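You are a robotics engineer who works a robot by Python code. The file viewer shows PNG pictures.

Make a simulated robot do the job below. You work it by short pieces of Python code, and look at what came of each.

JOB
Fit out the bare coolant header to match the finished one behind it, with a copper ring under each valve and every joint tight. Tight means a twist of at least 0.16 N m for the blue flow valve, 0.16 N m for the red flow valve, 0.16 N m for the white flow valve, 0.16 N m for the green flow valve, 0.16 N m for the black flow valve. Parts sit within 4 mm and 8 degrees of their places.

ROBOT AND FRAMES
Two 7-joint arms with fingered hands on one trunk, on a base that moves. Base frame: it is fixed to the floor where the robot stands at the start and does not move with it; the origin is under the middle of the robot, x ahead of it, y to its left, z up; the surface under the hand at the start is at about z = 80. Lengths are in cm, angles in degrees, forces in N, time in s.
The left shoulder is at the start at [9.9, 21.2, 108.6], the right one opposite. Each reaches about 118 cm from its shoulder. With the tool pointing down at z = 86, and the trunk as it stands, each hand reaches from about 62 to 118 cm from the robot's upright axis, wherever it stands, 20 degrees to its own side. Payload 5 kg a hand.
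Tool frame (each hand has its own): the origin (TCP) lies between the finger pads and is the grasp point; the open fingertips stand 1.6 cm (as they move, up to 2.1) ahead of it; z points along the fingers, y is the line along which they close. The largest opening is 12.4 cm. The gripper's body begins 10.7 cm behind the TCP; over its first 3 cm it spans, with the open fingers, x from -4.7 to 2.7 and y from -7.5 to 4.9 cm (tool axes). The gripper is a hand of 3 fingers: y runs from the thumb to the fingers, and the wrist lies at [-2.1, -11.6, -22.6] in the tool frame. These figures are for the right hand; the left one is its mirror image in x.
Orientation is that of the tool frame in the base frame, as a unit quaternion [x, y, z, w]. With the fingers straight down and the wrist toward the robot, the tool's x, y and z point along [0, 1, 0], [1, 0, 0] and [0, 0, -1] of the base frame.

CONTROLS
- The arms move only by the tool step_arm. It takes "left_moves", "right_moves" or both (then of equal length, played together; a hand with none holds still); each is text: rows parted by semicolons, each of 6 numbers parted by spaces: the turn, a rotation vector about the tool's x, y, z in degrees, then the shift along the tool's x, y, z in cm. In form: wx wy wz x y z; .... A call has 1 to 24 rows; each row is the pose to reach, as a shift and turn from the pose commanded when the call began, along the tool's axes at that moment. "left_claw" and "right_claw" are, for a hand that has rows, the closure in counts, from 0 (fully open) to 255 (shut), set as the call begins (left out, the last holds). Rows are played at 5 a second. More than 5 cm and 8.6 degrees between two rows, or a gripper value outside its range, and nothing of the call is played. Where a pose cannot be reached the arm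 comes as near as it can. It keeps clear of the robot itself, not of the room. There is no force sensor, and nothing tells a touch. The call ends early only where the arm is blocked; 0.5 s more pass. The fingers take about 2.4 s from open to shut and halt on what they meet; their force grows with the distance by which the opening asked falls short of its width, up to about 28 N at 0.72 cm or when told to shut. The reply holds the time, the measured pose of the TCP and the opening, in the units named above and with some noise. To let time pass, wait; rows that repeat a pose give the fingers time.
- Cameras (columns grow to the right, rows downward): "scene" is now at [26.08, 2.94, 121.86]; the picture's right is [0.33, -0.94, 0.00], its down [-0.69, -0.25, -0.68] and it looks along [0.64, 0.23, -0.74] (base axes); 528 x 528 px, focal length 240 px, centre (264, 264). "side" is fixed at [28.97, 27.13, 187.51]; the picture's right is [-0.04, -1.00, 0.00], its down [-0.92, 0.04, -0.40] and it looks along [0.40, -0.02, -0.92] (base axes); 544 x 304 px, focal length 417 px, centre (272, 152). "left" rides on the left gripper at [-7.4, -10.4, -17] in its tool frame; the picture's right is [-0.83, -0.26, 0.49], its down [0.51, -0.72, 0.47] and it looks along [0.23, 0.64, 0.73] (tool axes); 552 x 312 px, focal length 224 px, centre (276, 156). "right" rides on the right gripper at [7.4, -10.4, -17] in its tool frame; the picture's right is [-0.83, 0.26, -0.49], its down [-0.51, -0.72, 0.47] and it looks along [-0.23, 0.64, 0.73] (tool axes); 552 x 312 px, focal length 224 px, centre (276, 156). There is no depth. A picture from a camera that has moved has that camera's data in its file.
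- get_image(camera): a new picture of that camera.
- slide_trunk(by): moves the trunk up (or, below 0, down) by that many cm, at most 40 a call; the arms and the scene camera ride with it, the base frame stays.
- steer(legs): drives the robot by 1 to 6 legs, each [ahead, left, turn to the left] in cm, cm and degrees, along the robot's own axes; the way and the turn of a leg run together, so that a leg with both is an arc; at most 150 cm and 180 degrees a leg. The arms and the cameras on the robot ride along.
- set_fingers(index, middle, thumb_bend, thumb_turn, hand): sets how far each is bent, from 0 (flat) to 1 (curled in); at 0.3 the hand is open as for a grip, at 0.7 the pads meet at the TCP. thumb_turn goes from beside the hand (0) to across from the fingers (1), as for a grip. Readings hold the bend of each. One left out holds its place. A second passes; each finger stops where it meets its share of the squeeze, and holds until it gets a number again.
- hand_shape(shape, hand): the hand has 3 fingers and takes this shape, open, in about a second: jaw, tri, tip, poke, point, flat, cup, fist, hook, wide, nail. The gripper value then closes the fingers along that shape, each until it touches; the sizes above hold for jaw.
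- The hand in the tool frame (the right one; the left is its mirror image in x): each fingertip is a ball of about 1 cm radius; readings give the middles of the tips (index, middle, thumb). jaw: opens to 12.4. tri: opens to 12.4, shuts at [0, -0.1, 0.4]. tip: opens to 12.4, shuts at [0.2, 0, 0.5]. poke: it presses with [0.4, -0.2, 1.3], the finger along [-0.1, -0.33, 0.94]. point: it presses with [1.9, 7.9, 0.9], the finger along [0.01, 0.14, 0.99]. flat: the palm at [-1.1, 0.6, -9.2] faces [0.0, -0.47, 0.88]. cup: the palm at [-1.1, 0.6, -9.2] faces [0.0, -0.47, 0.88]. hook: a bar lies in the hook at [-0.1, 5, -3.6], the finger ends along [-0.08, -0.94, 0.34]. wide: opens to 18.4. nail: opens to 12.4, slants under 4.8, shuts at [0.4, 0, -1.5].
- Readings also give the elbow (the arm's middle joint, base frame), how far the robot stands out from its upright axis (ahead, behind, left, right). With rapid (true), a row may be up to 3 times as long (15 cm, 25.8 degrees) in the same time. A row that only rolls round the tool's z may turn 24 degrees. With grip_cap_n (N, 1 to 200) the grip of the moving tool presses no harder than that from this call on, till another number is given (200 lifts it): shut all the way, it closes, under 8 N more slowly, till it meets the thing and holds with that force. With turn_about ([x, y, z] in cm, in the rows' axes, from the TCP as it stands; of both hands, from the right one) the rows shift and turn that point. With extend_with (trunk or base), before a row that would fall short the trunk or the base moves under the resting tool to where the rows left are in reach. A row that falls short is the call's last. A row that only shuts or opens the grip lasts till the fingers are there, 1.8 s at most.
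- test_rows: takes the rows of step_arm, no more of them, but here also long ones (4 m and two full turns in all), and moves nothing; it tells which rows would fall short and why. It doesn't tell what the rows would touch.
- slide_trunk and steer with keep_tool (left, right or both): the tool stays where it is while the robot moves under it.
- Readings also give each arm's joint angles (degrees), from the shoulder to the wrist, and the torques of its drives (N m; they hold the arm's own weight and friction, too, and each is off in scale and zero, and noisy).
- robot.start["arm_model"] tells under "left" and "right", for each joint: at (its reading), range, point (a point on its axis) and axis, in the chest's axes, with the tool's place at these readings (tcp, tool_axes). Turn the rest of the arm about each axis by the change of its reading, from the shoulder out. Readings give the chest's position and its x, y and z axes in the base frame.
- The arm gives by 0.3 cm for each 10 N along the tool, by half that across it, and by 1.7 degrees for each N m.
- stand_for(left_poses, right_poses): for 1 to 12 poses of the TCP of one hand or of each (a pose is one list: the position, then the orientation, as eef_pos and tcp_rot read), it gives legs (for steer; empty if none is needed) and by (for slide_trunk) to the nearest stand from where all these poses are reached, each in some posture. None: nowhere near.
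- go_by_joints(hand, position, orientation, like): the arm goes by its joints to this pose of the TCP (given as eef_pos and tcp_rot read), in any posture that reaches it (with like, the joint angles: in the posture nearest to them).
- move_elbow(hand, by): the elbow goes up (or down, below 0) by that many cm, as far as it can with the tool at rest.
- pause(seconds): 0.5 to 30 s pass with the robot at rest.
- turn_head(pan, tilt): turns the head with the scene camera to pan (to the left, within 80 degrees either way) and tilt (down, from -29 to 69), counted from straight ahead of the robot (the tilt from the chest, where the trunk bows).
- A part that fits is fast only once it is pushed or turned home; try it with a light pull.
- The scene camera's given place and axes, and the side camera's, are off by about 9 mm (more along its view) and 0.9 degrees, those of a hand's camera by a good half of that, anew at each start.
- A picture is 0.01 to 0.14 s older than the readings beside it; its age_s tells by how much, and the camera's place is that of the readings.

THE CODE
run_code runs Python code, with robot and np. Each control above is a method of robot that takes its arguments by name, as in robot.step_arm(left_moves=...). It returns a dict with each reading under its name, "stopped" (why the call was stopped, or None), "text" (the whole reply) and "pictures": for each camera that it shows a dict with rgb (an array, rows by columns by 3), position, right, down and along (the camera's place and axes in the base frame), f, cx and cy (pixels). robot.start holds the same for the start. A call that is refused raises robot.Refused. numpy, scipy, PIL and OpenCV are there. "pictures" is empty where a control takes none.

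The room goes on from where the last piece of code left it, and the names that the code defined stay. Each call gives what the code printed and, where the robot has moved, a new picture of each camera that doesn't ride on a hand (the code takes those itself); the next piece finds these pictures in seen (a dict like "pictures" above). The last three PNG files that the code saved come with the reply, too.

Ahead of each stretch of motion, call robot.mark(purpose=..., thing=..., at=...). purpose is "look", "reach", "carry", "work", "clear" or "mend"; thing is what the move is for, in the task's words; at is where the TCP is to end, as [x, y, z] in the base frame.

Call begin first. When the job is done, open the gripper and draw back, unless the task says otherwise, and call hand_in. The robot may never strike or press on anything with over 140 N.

Request:
begin()

```text
The code runs in /workdir/runs/start0.
t: 0.0
left_eef_pos: [59.3, 62.71, 105.32]
left_tcp_rot: [0.706, 0.708, 0.0, 0.0]
left_grip_width: 12.35
left_shape: jaw
left_bend: [0.3, 0.3, 0.3, 0.97]
left_fingertips: [[-0.86, 7.03, 0.4], [1.64, 7.09, 0.49], [-0.04, -7.23, 0.19]]
left_joint angles: [42.2, 76.0, 32.5, 106.5, 78.7, -94.1, 8.7]
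left_joint torques: [24.71, 32.16, 7.9, 1.0, 0.2, 1.88, 0.03]
left_elbow: [14.09, 68.1, 99.31]
right_eef_pos: [77.58, 4.17, 109.81]
right_tcp_rot: [0.707, 0.707, 0.0, 0.0]
right_grip_width: 12.35
right_shape: jaw
right_bend: [0.3, 0.3, 0.3, 0.97]
right_fingertips: [[0.91, 7.12, 0.39], [-1.67, 7.23, 0.55], [-0.01, -7.15, 0.2]]
right_joint angles: [118.4, 15.3, -49.4, 99.1, 46.7, -115.2, 57.6]
right_joint torques: [40.19, -0.02, 15.44, 4.22, -0.76, 0.7, 0.18]
right_elbow: [56.68, -31.3, 104.48]
trunk travel left (down, up): [-27.5, 28.8]
robot x, y, heading: [-0.11, 0.18, 0.0]
stands out: [87.1, 29.7, 76.1, 39.7]
chest position: [8.27, -0.06, 109.9]
chest axes: [[0.8074, 0.0, -0.59], [0.0, 1.0, 0.0], [0.59, 0.0, 0.8074]]
head pan, tilt: [19.5, 47.3]
at 0 s; pictures: scene, side
```

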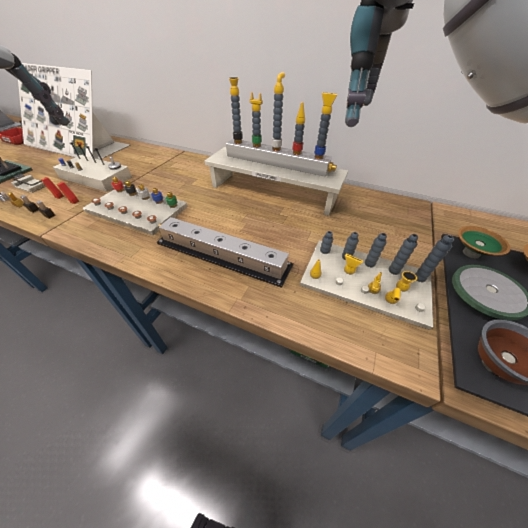

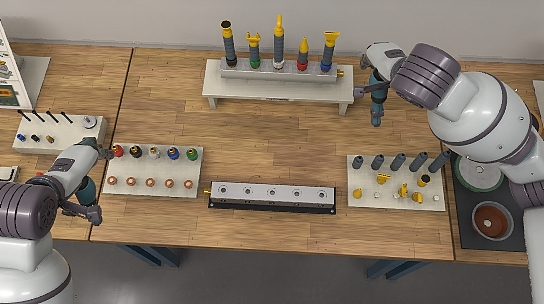

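```python
import cv2, json, os
from PIL import Image
print(robot.start.keys())
print(robot.start['text'] if 'text' in robot.start else '')
print(json.dumps(robot.start['arm_model'], default=lambda o:o.tolist()))
def save(rgb,name,scale=1,box=None):
    im=rgb
    if box is not None: im=im[box[1]:box[3],box[0]:box[2]]
    im=cv2.resize(np.ascontiguousarray(im),None,fx=scale,fy=scale,interpolation=cv2.INTER_CUBIC)
    Image.fromarray(im).save(name)
P=robot.start['pictures']
print({k:{kk:vv for kk,vv in v.items() if kk!='rgb'} for k,v in P.items()})
save(P['scene']['rgb'],'a.png',3,(60,50,480,350))
save(P['side']['rgb'],'b.png',3.5,(90,0,470,240))
L=robot.get_image(camera='left'); R=robot.get_image(camera='right')
print(L.keys())
im=np.vstack([L['pictures']['left']['rgb'],R['pictures']['right']['rgb']])
save(im,'c.png',2)
```

```text
dict_keys(['stopped', 'text', 't', 'left_eef_pos', 'left_tcp_rot', 'left_grip_width', 'left_shape', 'left_bend', 'left_fingertips', 'left_joint angles', 'left_joint torques', 'left_elbow', 'right_eef_pos', 'right_tcp_rot', 'right_grip_width', 'right_shape', 'right_bend', 'right_fingertips', 'right_joint angles', 'right_joint torques', 'right_elbow', 'trunk travel left (down, up)', 'robot x, y, heading', 'stands out', 'chest position', 'chest axes', 'head pan, tilt', 'pictures', 'arm_model'])
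t: 0.0
left_eef_pos: [59.3, 62.71, 105.32]
left_tcp_rot: [0.706, 0.708, 0.0, 0.0]
left_grip_width: 12.35
left_shape: jaw
left_bend: [0.3, 0.3, 0.3, 0.97]
left_fingertips: [[-0.86, 7.03, 0.4], [1.64, 7.09, 0.49], [-0.04, -7.23, 0.19]]
left_joint angles: [42.2, 76.0, 32.5, 106.5, 78.7, -94.1, 8.7]
left_joint torques: [24.71, 32.16, 7.9, 1.0, 0.2, 1.88, 0.03]
left_elbow: [14.09, 68.1, 99.31]
right_eef_pos: [77.58, 4.17, 109.81]
right_tcp_rot: [0.707, 0.707, 0.0, 0.0]
right_grip_width: 12.35
right_shape: jaw
right_bend: [0.3, 0.3, 0.3, 0.97]
right_fingertips: [[0.91, 7.12, 0.39], [-1.67, 7.23, 0.55], [-0.01, -7.15, 0.2]]
right_joint angles: [118.4, 15.3, -49.4, 99.1, 46.7, -115.2, 57.6]
right_joint torques: [40.19, -0.02, 15.44, 4.22, -0.76, 0.7, 0.18]
right_elbow: [56.68, -31.3, 104.48]
trunk travel left (down, up): [-27.5, 28.8]
robot x, y, heading: [-0.11, 0.18, 0.0]
stands out: [87.1, 29.7, 76.1, 39.7]
chest position: [8.27, -0.06, 109.9]
chest axes: [[0.8074, 0.0, -0.59], [0.0, 1.0, 0.0], [0.59, 0.0, 0.8074]]
head pan, tilt: [19.5, 47.3]
{"left": {"at": [42.19, 76.0, 32.5, 106.5, 78.74, -94.11, 8.72], "range": [[-66.0, 170.0], [-23.0, 147.0], [-147.0, 147.0], [2.0, 144.0], [-164.0, 164.0], [-115.0, 115.0], [-172.0, 172.0]], "point": [[2.0, 12.79, 0.0], [2.0, 21.17, 0.0], [4.33, 35.1, -2.57], [10.76, 68.06, -5.15], [14.67, 69.4, 8.83], [21.19, 64.87, 37.79], [26.45, 64.86, 36.19]], "axis": [[0.0, -1.0, 0.0], [0.7409, 0.0, 0.6716], [-0.1625, -0.9703, 0.1792], [0.9477, -0.204, -0.2454], [-0.2172, 0.151, -0.9644], [-0.0442, -0.9885, -0.1448], [-0.957, 0.0003, 0.29]], "slides": [false, false, false, false, false, false, false], "tcp": [43.84, 62.72, 26.41], "tool_axes": [[0.0003, 1.0, -0.0003], [0.8075, 0.0, 0.5898], [0.5898, -0.0004, -0.8075]]}, "right": {"at": [118.35, 15.26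, -49.35, 99.13, 46.75, -115.17, 57.64], "range": [[-66.0, 170.0], [-23.0, 147.0], [-147.0, 147.0], [2.0, 144.0], [-164.0, 164.0], [-115.0, 115.0], [-172.0, 172.0]], "point": [[2.0, -12.8, 0.0], [2.0, -21.17, 0.0], [14.18, -24.95, 6.58], [42.14, -31.14, 24.32], [41.3, -20.85, 34.62], [33.3, 2.11, 52.24], [38.56, 2.11, 50.65]], "axis": [[0.0, -1.0, 0.0], [0.4749, 0.0, -0.88], [0.849, -0.2632, 0.4582], [-0.5113, -0.6284, 0.5863], [-0.2666, 0.7645, 0.5869], [0.2447, -0.5353, 0.8084], [0.9571, 0.0, -0.2897]], "slides": [false, false, false, false, false, false, false], "tcp": [55.95, 4.24, 40.87], "tool_axes": [[0.0, 1.0, 0.0001], [0.8074, -0.0001, 0.59], [0.59, 0.0, -0.8074]]}}
{'scene': {'position': array([ 26.08,   2.94, 121.86]), 'right': array([ 0.3338, -0.9427,  0.    ]), 'down': array([-0.6929, -0.2453, -0.678 ]), 'along': array([ 0.6391,  0.2263, -0.7351]), 'f': 240.3, 'cx': 264.0, 'cy': 264.0, 'age_s': 0.046}, 'right': {'position': array([ 67.26,  11.6 , 126.74]), 'right': array([ 0.2609, -0.8306,  0.492 ]), 'down': array([-0.7223, -0.5061, -0.4713]), 'along': array([ 0.6404, -0.2324, -0.7321]), 'f': 224.0, 'cx': 276.0, 'cy': 156.0, 'age_s': 0.056}, 'left': {'position': array([ 48.74,  55.39, 122.34]), 'right': array([-0.2628, -0.83  , -0.4919]), 'down': array([-0.7216,  0.5075, -0.4709]), 'along': array([ 0.6404,  0.2312, -0.7323]), 'f': 224.0, 'cx': 276.0, 'cy': 156.0, 'age_s': 0.05}, 'side': {'position': array([ 28.97,  27.13, 187.51]), 'right': array([-0.0403, -0.9992,  0.    ]), 'down': array([-0.9177,  0.037 , -0.3956]), 'along': array([ 0.3953, -0.0159, -0.9184]), 'f': 417.1, 'cx': 272.0, 'cy': 152.0, 'age_s': 0.094}}
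dict_keys(['stopped', 'text', 'taken', 'pictures'])
at 0 s; pictures: a.png, b.png, c.png
```

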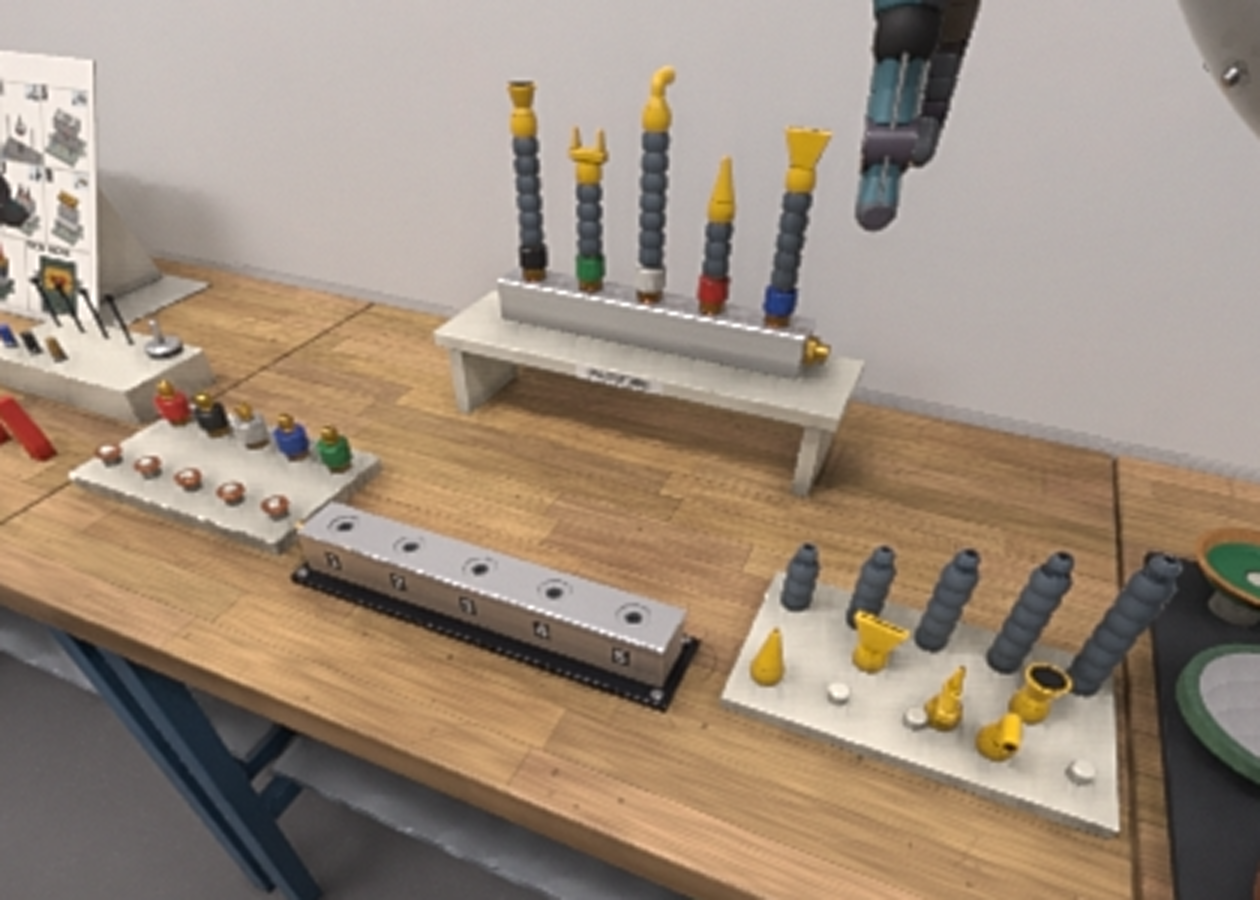

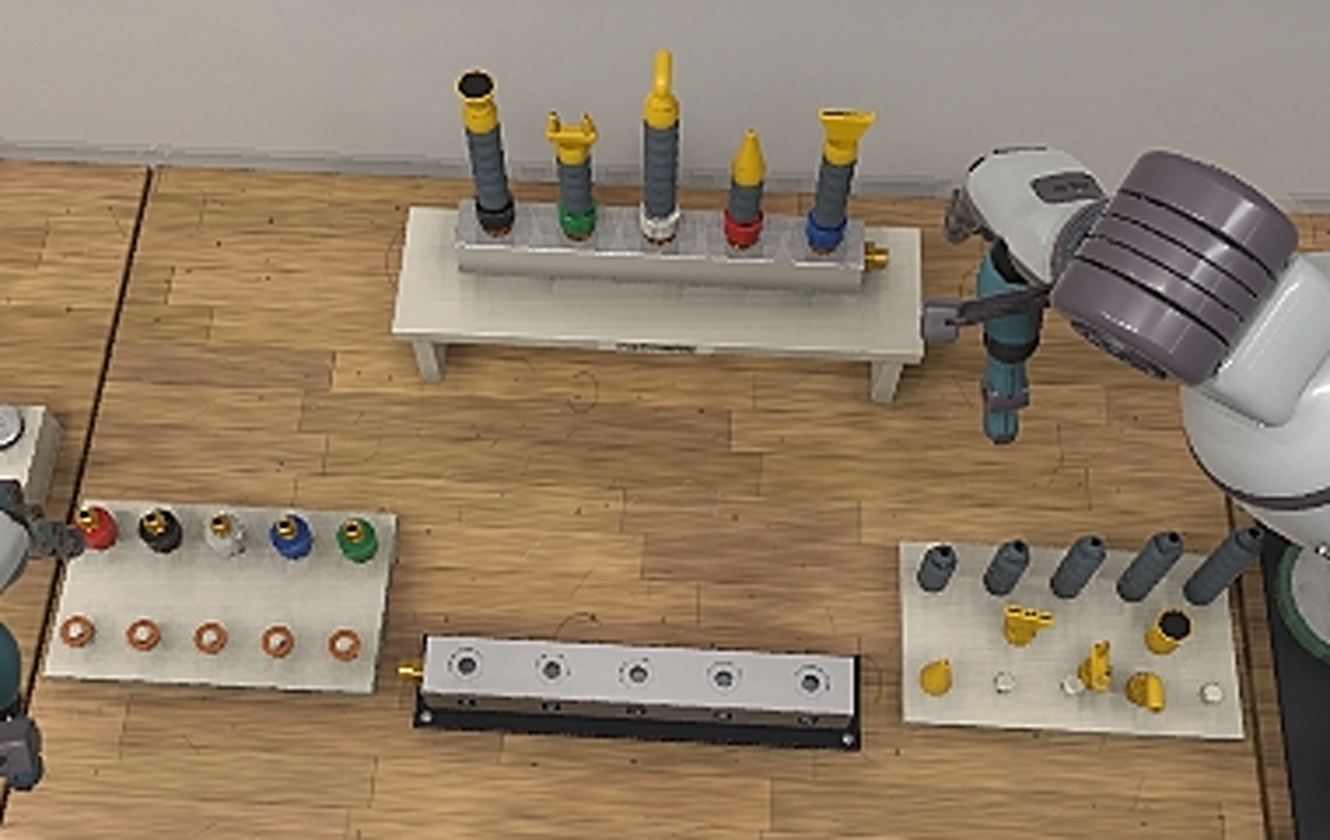

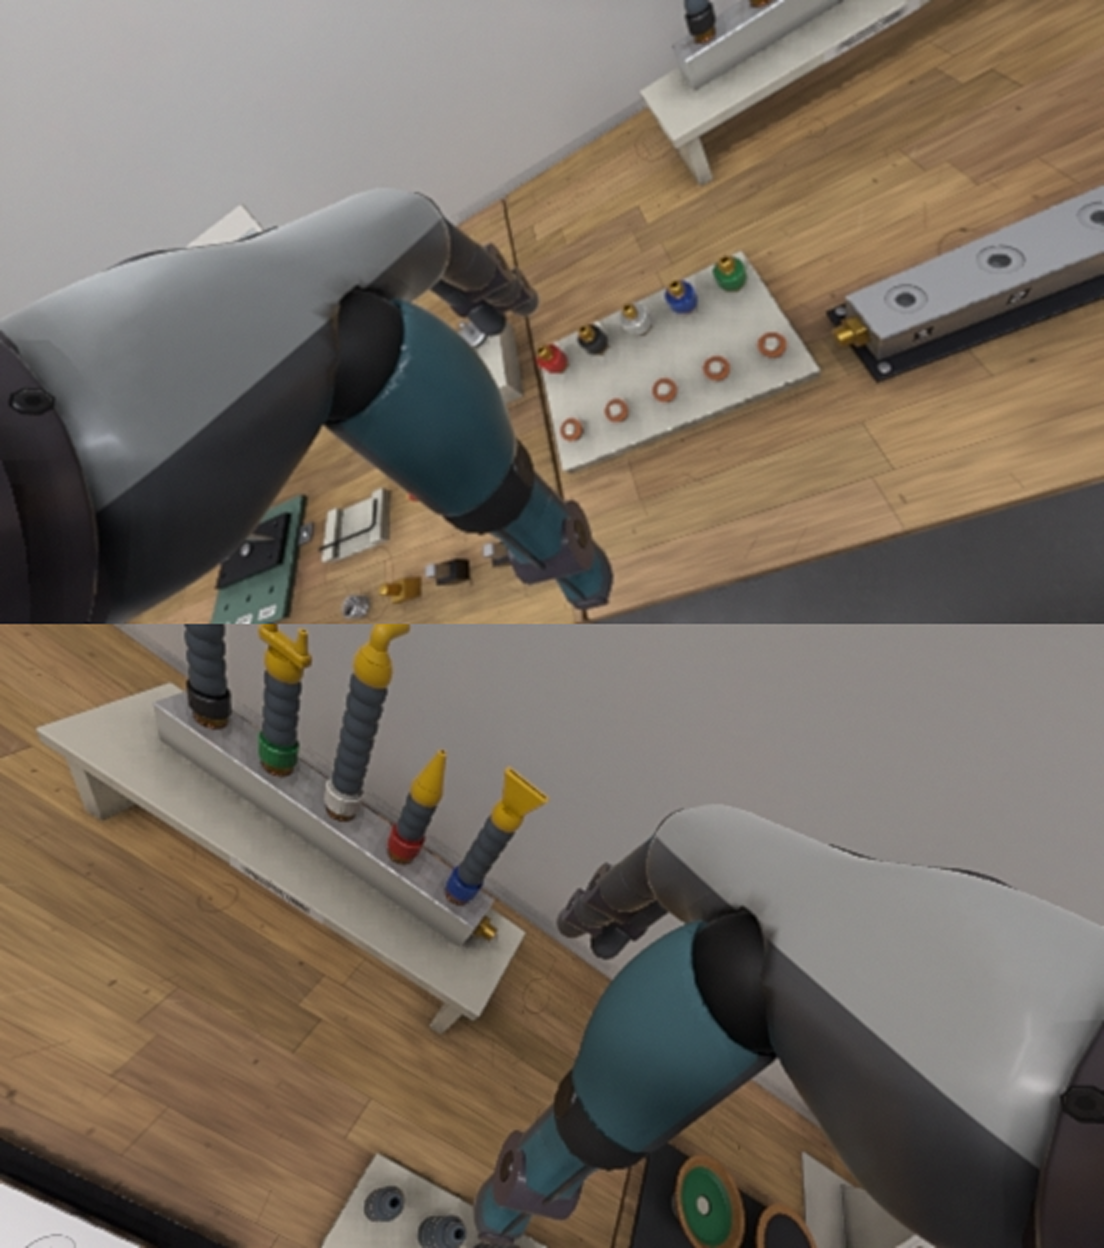

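```python
def grab(cam,n=8):
    acc=[];ps=[]
    for i in range(n):
        p=robot.get_image(camera=cam)['pictures'][cam]
        acc.append(p['rgb'].astype(np.float32));ps.append(p)
    out=dict(ps[-1]); out['rgb']=np.clip(np.mean(acc,0)+.5,0,255).astype(np.uint8); out['f32']=np.mean(acc,0)
    for k in ['position','right','down','along']:
        out[k]=np.mean([p[k] for p in ps],0)
    return out
import time
t0=time.time()
S0=grab('scene');D0=grab('side');L0=grab('left');R0=grab('right')
print(time.time()-t0)
def zoom(p,box,s,name=None,grid=10,marks=None):
    im=p['rgb'][box[1]:box[3],box[0]:box[2]]
    im=cv2.resize(np.ascontiguousarray(im),None,fx=s,fy=s,interpolation=cv2.INTER_LANCZOS4)
    if grid:
        for x in range((box[0]//grid+1)*grid,box[2],grid):
            X=int((x-box[0]+.5)*s); cv2.line(im,(X,0),(X,8),(0,255,255),1); cv2.putText(im,str(x),(X-12,20),0,0.38,(0,255,255),1,cv2.LINE_AA)
        for y in range((box[1]//grid+1)*grid,box[3],grid):
            Y=int((y-box[1]+.5)*s); cv2.line(im,(0,Y),(8,Y),(0,255,255),1); cv2.putText(im,str(y),(10,Y+4),0,0.38,(0,255,255),1,cv2.LINE_AA)
    if marks is not None:
        for m in marks:
            X=int(round((m[0]-box[0]+.5)*s));Y=int(round((m[1]-box[1]+.5)*s))
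            cv2.drawMarker(im,(X,Y),(255,0,255),cv2.MARKER_CROSS,9,1)
    if name: Image.fromarray(im).save(name)
    return im
zoom(S0,(200,60,350,220),8,'a.png')
zoom(S0,(295,220,465,335),8,'b.png')
zoom(D0,(340,140,460,220),11,'c.png')
```

```text
7.041142463684082
at 0 s; pictures: a.png, b.png, c.png
```

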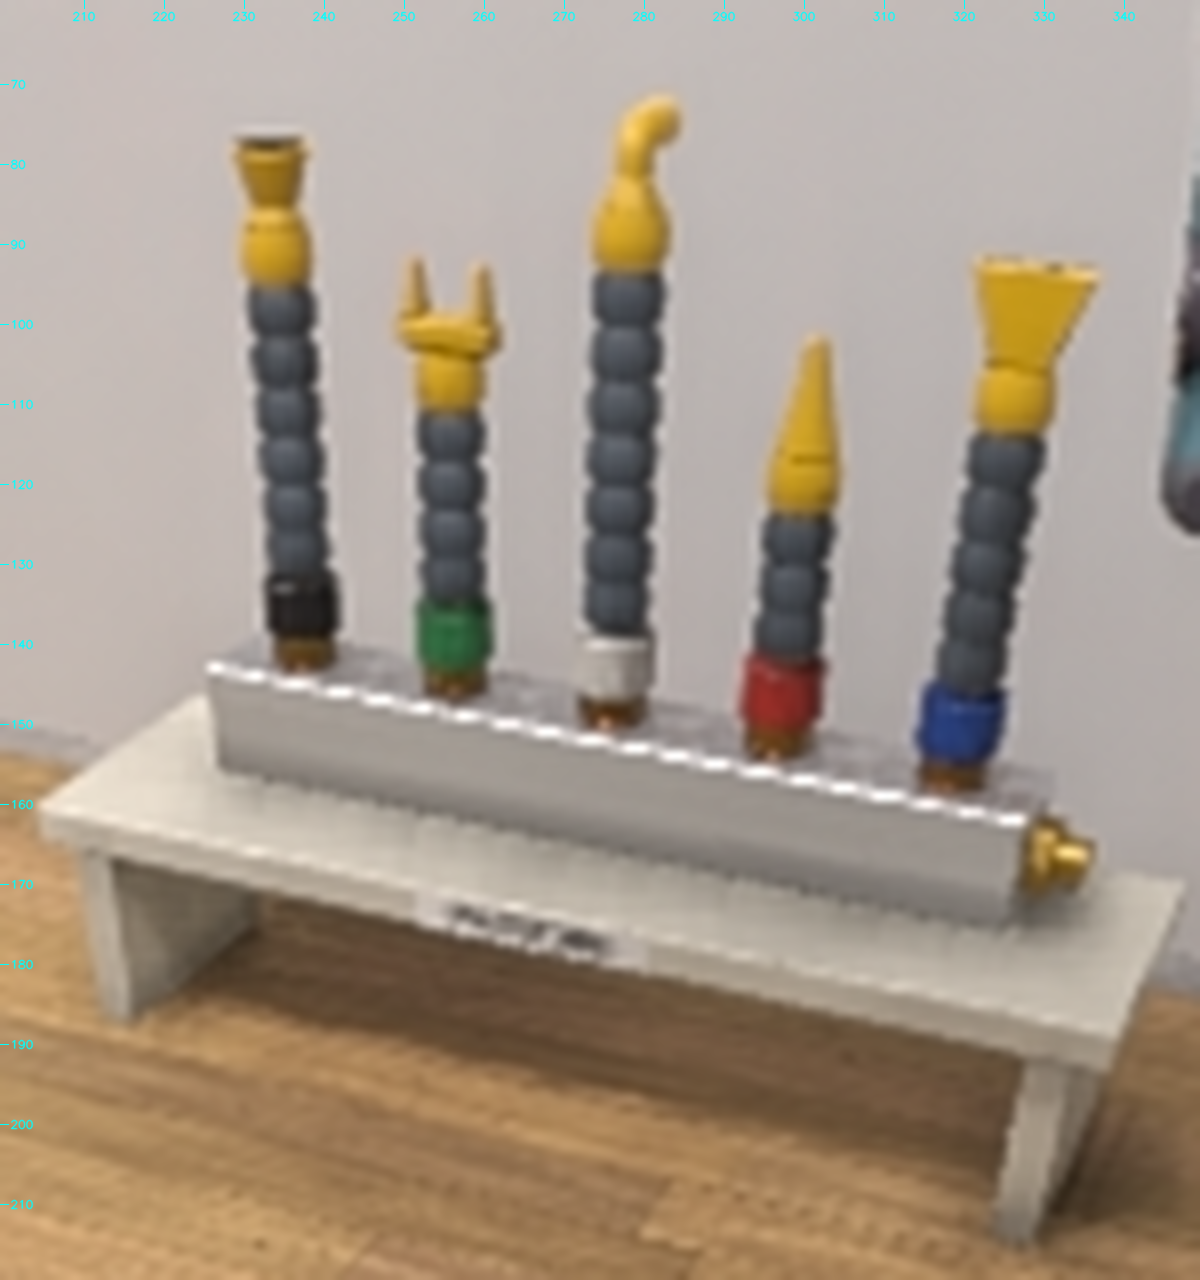

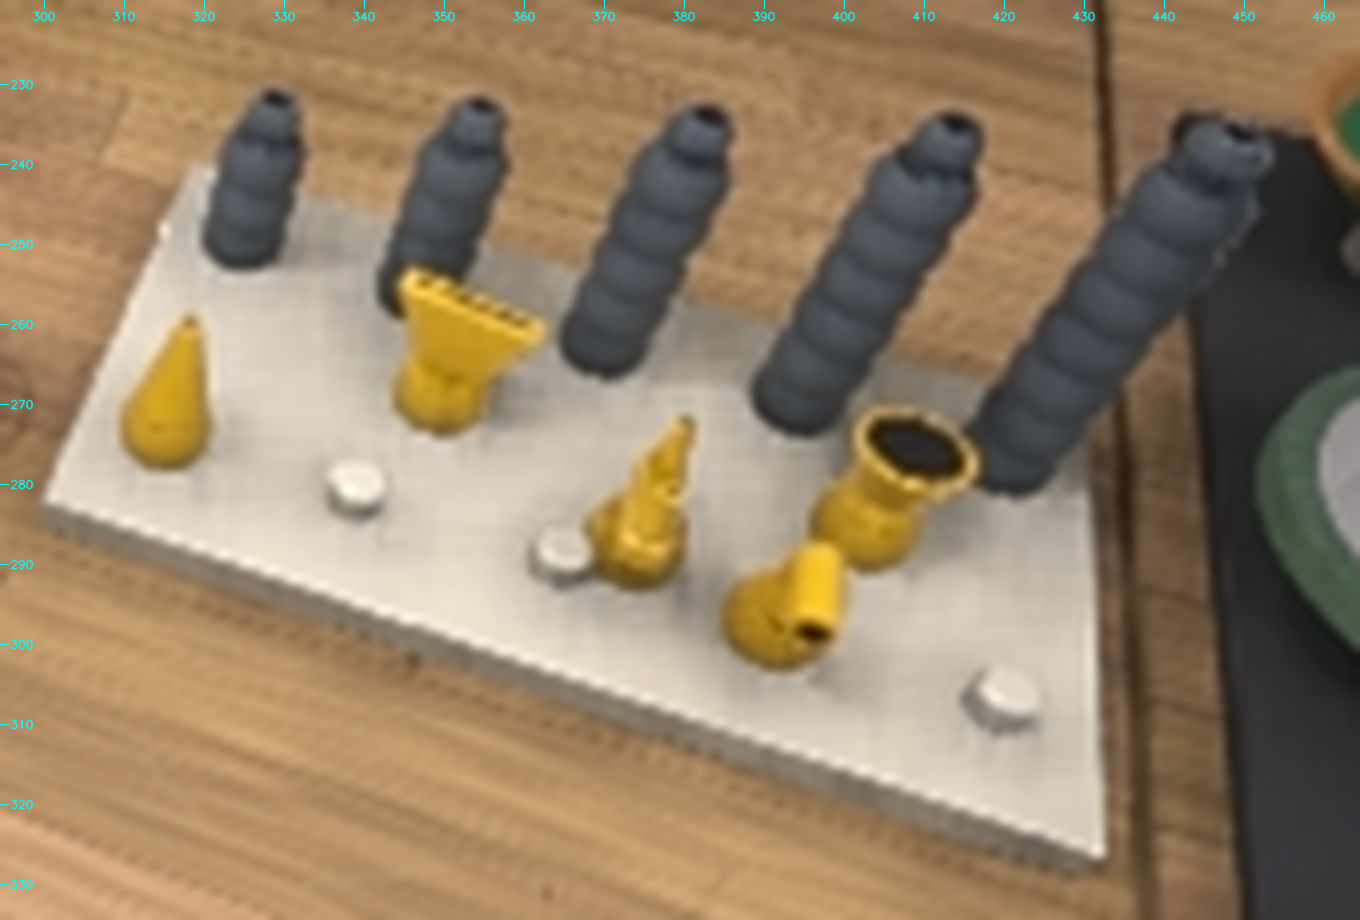

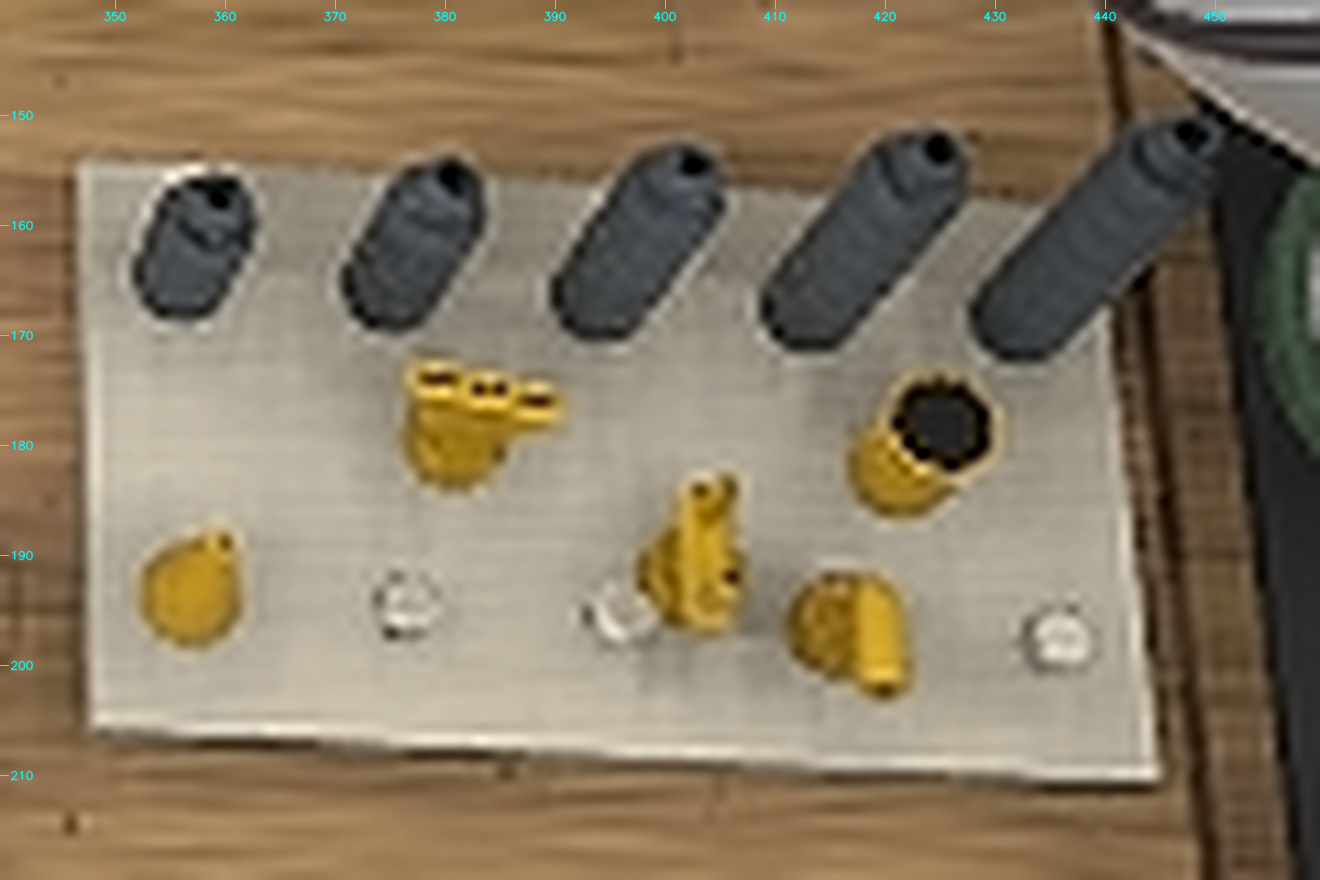

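```python
zoom(S0,(75,170,200,240),11,'a.png')
zoom(L0,(255,115,480,245),6,'b.png')
zoom(R0,(60,0,290,170),6,'c.png')
```

```text
at 0 s; pictures: a.png, b.png, c.png
```

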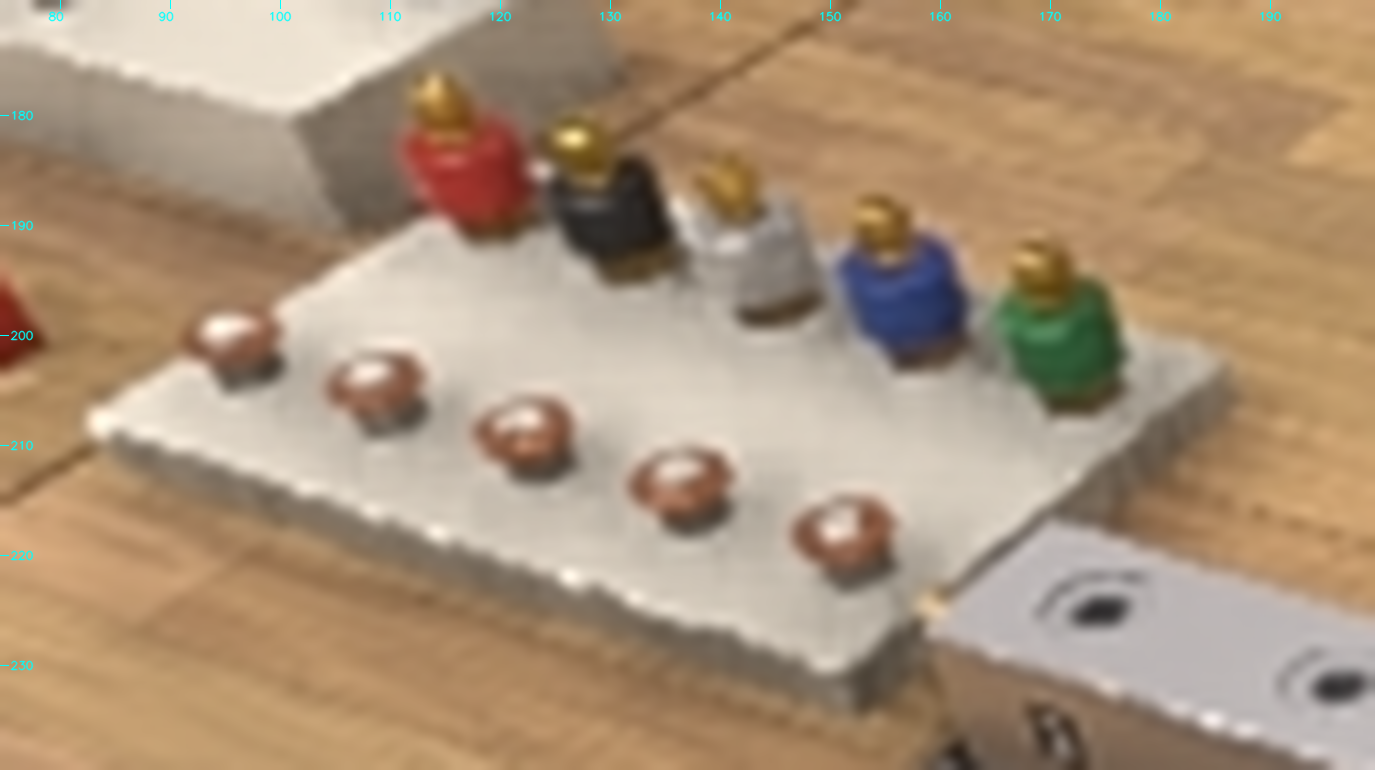

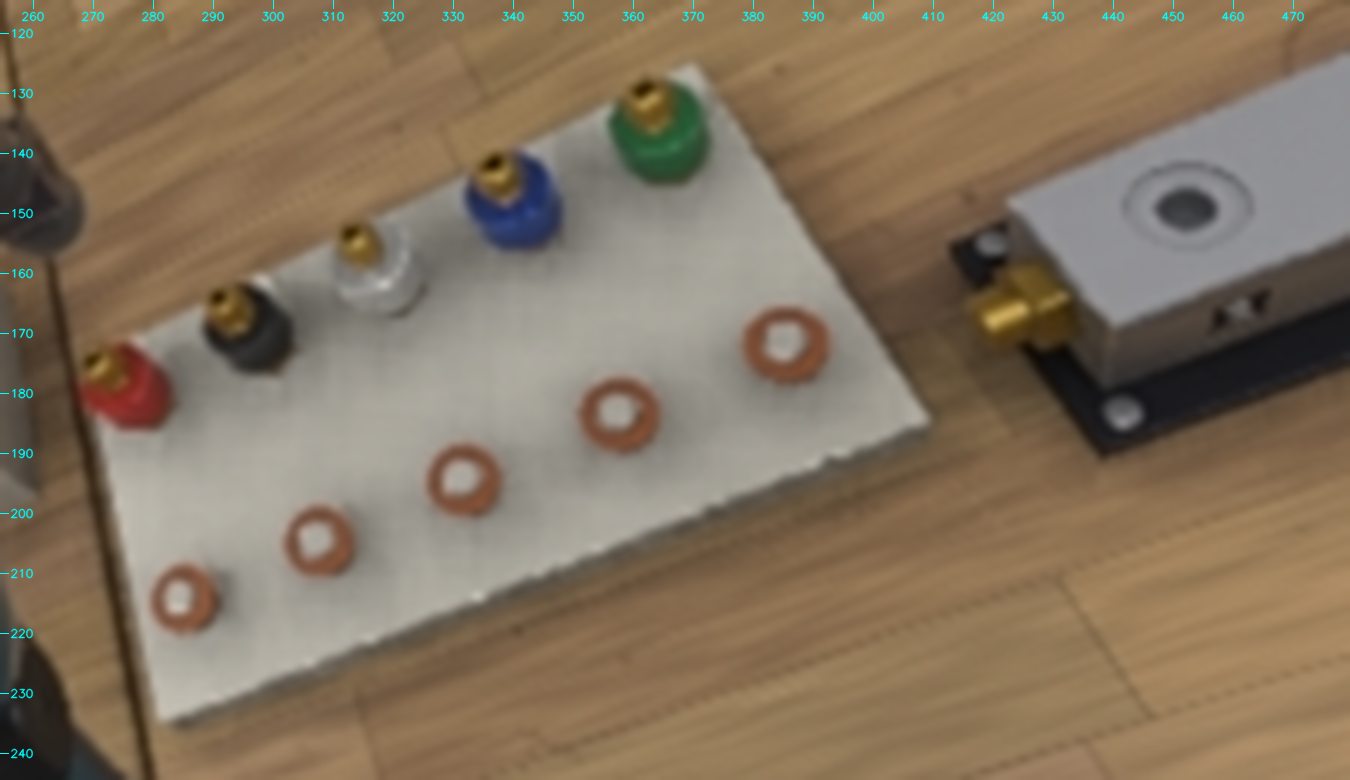

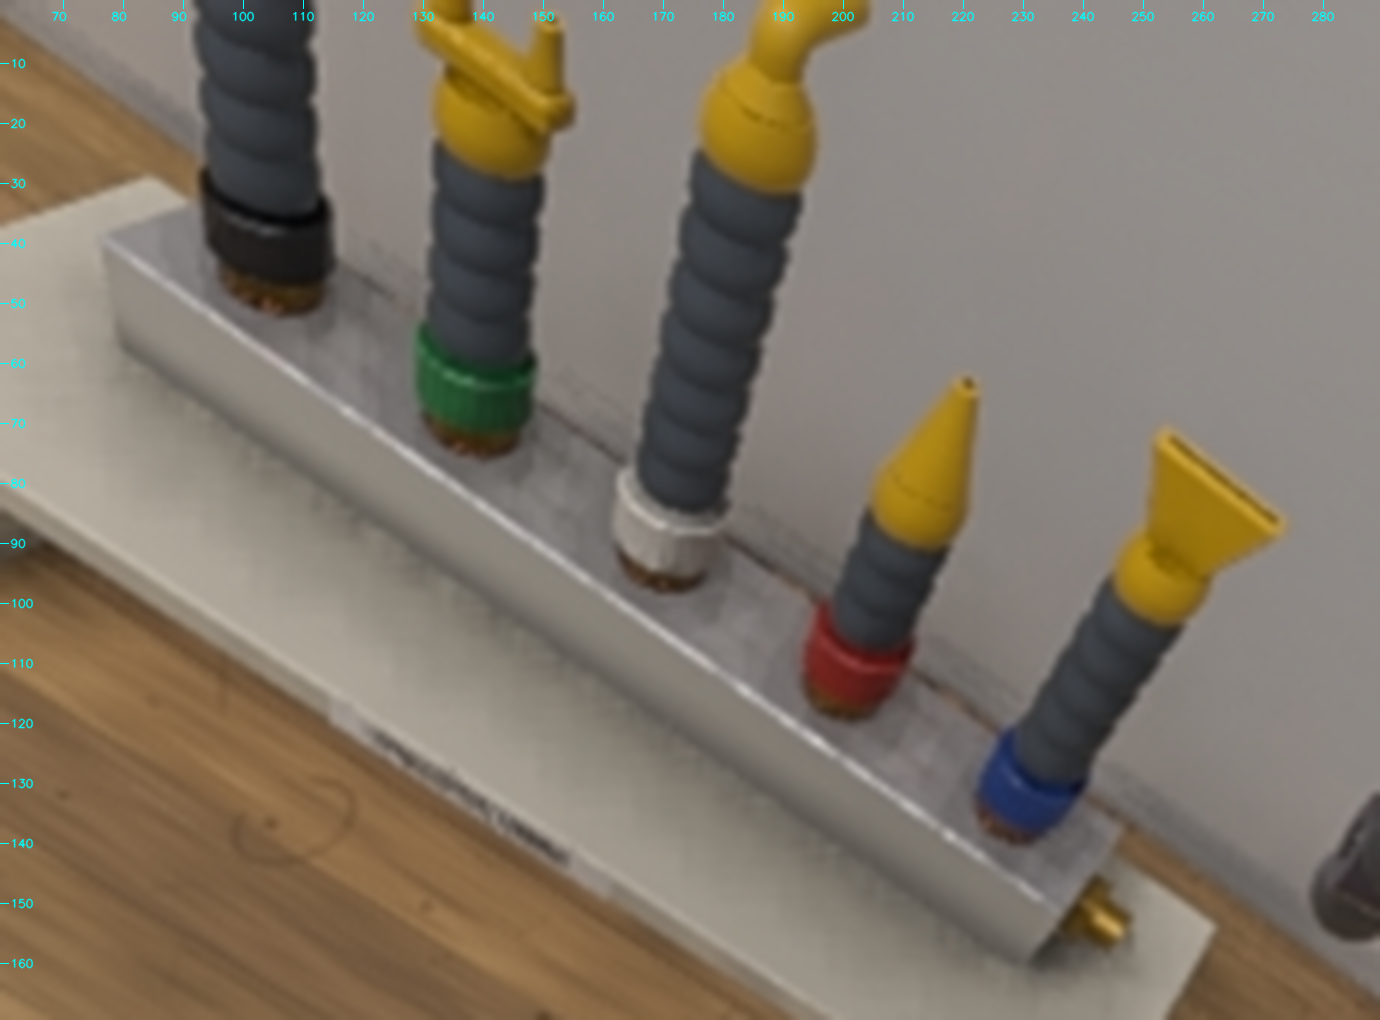

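```python
zoom(S0,(150,210,300,295),9,'a.png')
zoom(D0,(95,135,215,205),11,'b.png')
zoom(D0,(195,170,345,220),9,'c.png')
```

```text
at 0 s; pictures: a.png, b.png, c.png
```

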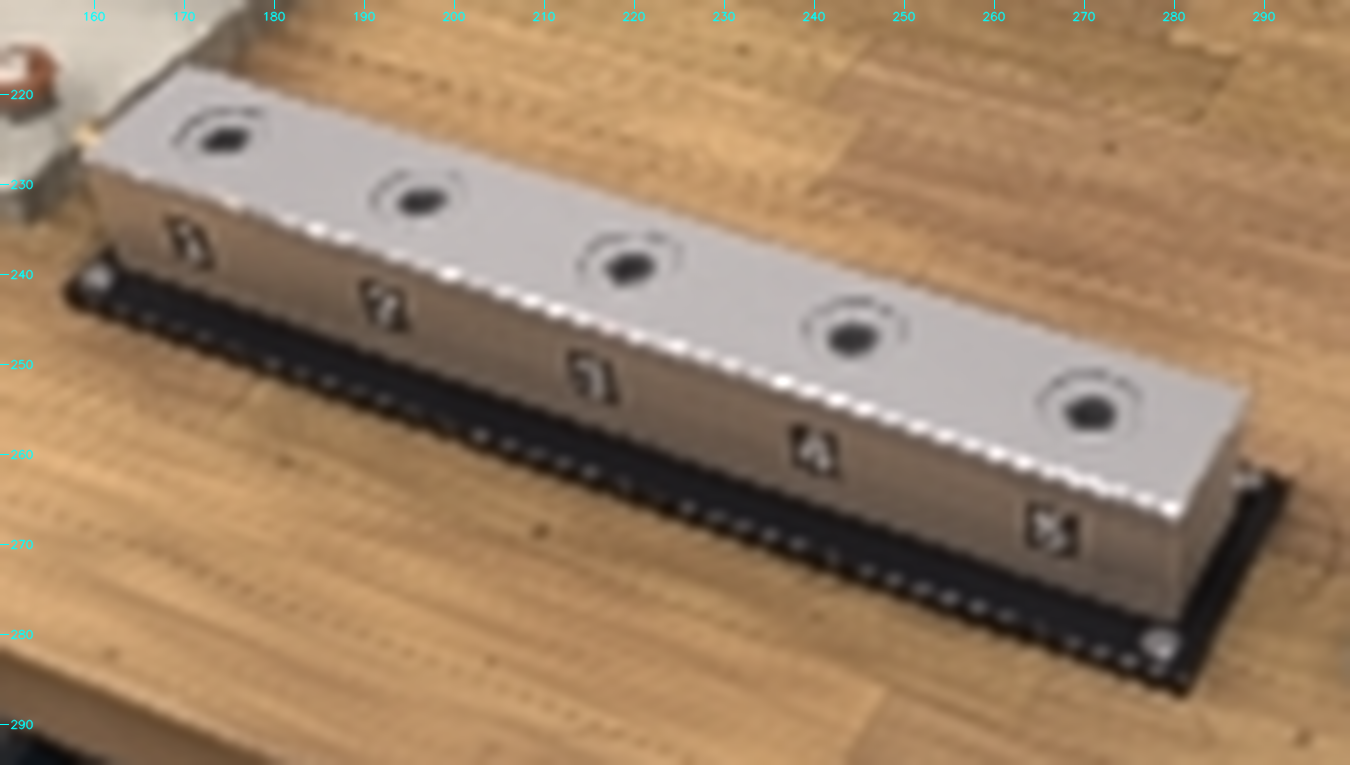

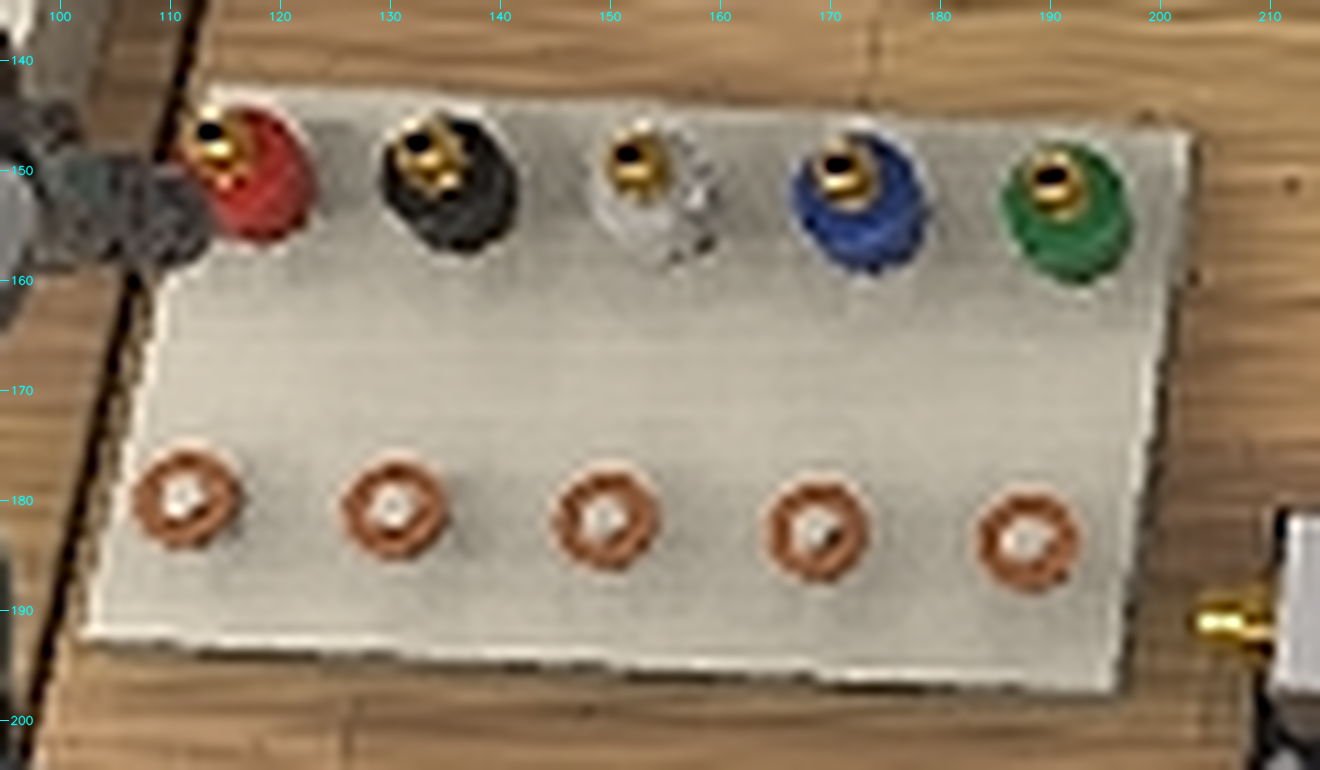

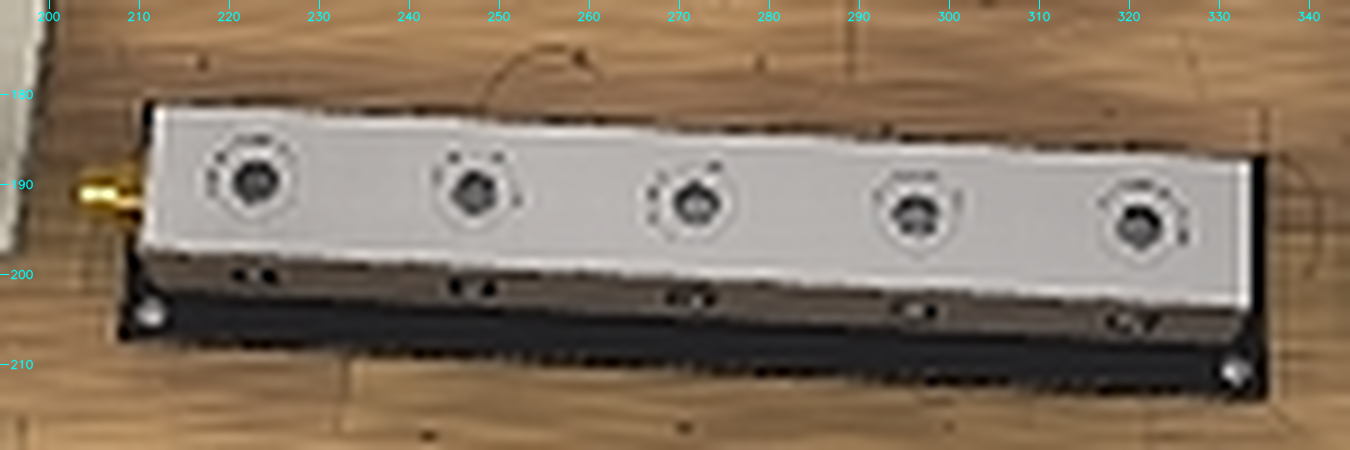

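```python
from scipy.spatial.transform import Rotation as Rot
from scipy.optimize import least_squares
np.set_printoptions(precision=2,suppress=True,linewidth=160)
def camR(p):
    M=np.array([p['right'],p['down'],p['along']]).T
    U,_,Vt=np.linalg.svd(M); return U@Vt
def proj(p,X):
    X=np.atleast_2d(X); c=(X-p['position'])@camR(p)
    return np.squeeze(np.stack([p['f']*c[:,0]/c[:,2]+p['cx']-.5,p['f']*c[:,1]/c[:,2]+p['cy']-.5],1))
def ray(p,uv):
    d=camR(p)@np.array([(uv[0]+.5-p['cx'])/p['f'],(uv[1]+.5-p['cy'])/p['f'],1]);return d/np.linalg.norm(d)
def onz(p,uv,z):
    d=ray(p,uv);return p['position']+d*(z-p['position'][2])/d[2]
def tri(obs):
    A=np.zeros((3,3));b=np.zeros(3)
    for p,uv in obs:
        d=ray(p,uv);M=np.eye(3)-np.outer(d,d);A+=M;b+=M@p['position']
    X=np.linalg.solve(A,b)
    return X,[proj(p,X)-uv for p,uv in obs]
def z2p(box,s,X,Y): return np.array([box[0]+X/s-.5,box[1]+Y/s-.5])
bS=((150,210),9);bD=((195,170),9)
portsS=[z2p(*bS,*q) for q in [(226,140),(422,201),(630,268),(853,339),(1090,414)]]
portsD=[z2p(*bD,*q) for q in [(256,182),(474,193),(696,204),(916,216),(1139,227)]]
for a,b in zip(portsS,portsD): print('port',*tri([(S0,a),(D0,b)]))
ringS=[z2p((75,170),11,*q) for q in [(234,338),(377,384),(525,431),(682,480),(845,531)]]
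ringD=[z2p((95,135),11,*q) for q in [(187,500),(395,511),(606,521),(818,532),(1029,542)]]
ringL=[z2p((255,115),6,*q) for q in [(184,598),(319,541),(464,480),(619,415),(786,345)]]
for a,b,c in zip(ringS,ringD,ringL): print('ring',*tri([(S0,a),(D0,b),(L0,c)]))
vS=[z2p((75,170),11,*q) for q in [(438,97),(580,143),(728,183),(880,222),(1043,267)]]
vD=[z2p((95,135),11,*q) for q in [(217,138),(425,151),(636,162),(843,174),(1055,185)]]
vL=[z2p((255,115),6,*q) for q in [(103,367),(228,306),(357,243),(500,173),(650,99)]]
for a,b,c in zip(vS,vD,vL): print('valveball',*tri([(S0,a),(D0,b),(L0,c)]))
hS=[z2p((295,220),8,*q) for q in [(276,97),(480,104),(706,114),(954,123),(1238,131)]]
hD=[z2p((340,140),11,*q) for q in [(220,193),(451,177),(692,162),(937,148),(1191,132)]]
for a,b in zip(hS,hD): print('hosetop',*tri([(S0,a),(D0,b)]))
for n,a,b in [('cone',(190,321),(224,542)),('fan',(472,302),(487,389)),('funnel',(916,448),(942,424)),('elbow',(813,632),(884,689)),('peg2',(357,483),(408,603)),('peg5',(1006,692),(1060,637)),('trayFL',(43,497),(88,728)),('trayFR',(1105,857),(1160,779))]:
    print(n,*tri([(S0,z2p((295,220),8,*a)),(D0,z2p((340,140),11,*b))]))
r=robot.get_image(camera='left');print(r['text'],r['taken'])
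print([robot.get_image(camera='left')['pictures']['left']['position'] for i in range(4)])
print([robot.get_image(camera='scene')['pictures']['scene']['position'] for i in range(4)])
```

```text
port [62.48 38.33 85.67] [array([ 0.83, -0.45]), array([-0.5 ,  0.71])]
port [61.96 32.12 85.66] [array([ 0.64, -0.33]), array([-0.4 ,  0.51])]
port [61.39 25.85 85.67] [array([ 0.64, -0.32]), array([-0.42,  0.47])]
port [60.84 19.61 85.65] [array([ 0.45, -0.2 ]), array([-0.3,  0.3])]
port [60.24 13.34 85.73] [array([ 0.46, -0.18]), array([-0.32,  0.26])]
ring [67.66 69.1  83.09] [array([ 1.37, -1.07]), array([-4.14, -0.68]), array([5.36, 1.31])]
ring [67.36 64.21 82.8 ] [array([ 1.46, -0.7 ]), array([-4.28, -0.96]), array([5.56, 1.24])]
ring [67.03 59.22 82.59] [array([ 1.64, -0.34]), array([-4.45, -1.14]), array([5.79, 1.08])]
ring [66.71 54.17 82.35] [array([1.69, 0.1 ]), array([-4.53, -1.42]), array([6.08, 0.84])]
ring [66.37 49.08 82.15] [array([1.75, 0.47]), array([-4.45, -1.61]), array([6.25, 0.62])]
valveball [75.74 68.25 85.94] [array([ 0.91, -0.75]), array([-4.03, -0.09]), array([ 4.48, -0.18])]
valveball [75.48 63.37 85.54] [array([ 1.1, -0.6]), array([-4.13, -0.48]), array([4.72, 0.14])]
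valveball [75.24 58.42 85.26] [array([ 1.13, -0.15]), array([-4.53, -0.92]), array([ 5.26, -0.13])]
valveball [74.86 53.34 85.18] [array([1.11, 0.24]), array([-4.31, -1.29]), array([ 5.26, -0.16])]
valveball [74.6  48.23 84.91] [array([1.13, 0.6 ]), array([-4.31, -1.7 ]), array([ 5.61, -0.24])]
hosetop [69.25  2.91 88.06] [array([ 0.66, -0.14]), array([-0.51,  0.22])]
hosetop [68.86 -2.13 89.51] [array([ 0.66, -0.1 ]), array([-0.5 ,  0.15])]
hosetop [68.43 -7.24 90.95] [array([ 0.83, -0.06]), array([-0.6 ,  0.12])]
hosetop [ 67.95 -12.24  92.46] [array([ 1.04, -0.01]), array([-0.7 ,  0.06])]
hosetop [ 67.48 -17.3   94.04] [array([1.05, 0.05]), array([-0.66, -0.01])]
cone [61.02  3.6  87.09] [array([ 0.46, -0.11]), array([-0.33,  0.16])]
fan [64.7  -3.12 86.49] [array([ 0.64, -0.08]), array([-0.47,  0.15])]
funnel [ 63.55 -13.74  86.17] [array([0.66, 0.04]), array([-0.45,  0.03])]
elbow [ 57.33 -11.39  85.82] [array([0.47, 0.03]), array([-0.31,  0.03])]
peg2 [60.56 -1.45 83.27] [array([ 0.49, -0.07]), array([-0.35,  0.14])]
peg5 [ 59.09 -16.61  83.45] [array([0.81, 0.12]), array([-0.53,  0.  ])]
trayFL [58.1   6.2  82.38] [array([ 0.06, -0.02]), array([-0.04,  0.03])]
trayFR [ 55.79 -18.67  82.66] [array([0.47, 0.11]), array([-0.29, -0.02])]
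taken 
[array([ 48.74,  55.39, 122.34]), array([ 48.74,  55.39, 122.34]), array([ 48.74,  55.39, 122.34]), array([ 48.74,  55.39, 122.34])]
[array([ 26.08,   2.94, 121.86]), array([ 26.08,   2.94, 121.86]), array([ 26.08,   2.94, 121.86]), array([ 26.08,   2.94, 121.86])]
at 0 s; pictures: none, as the robot has not moved
```

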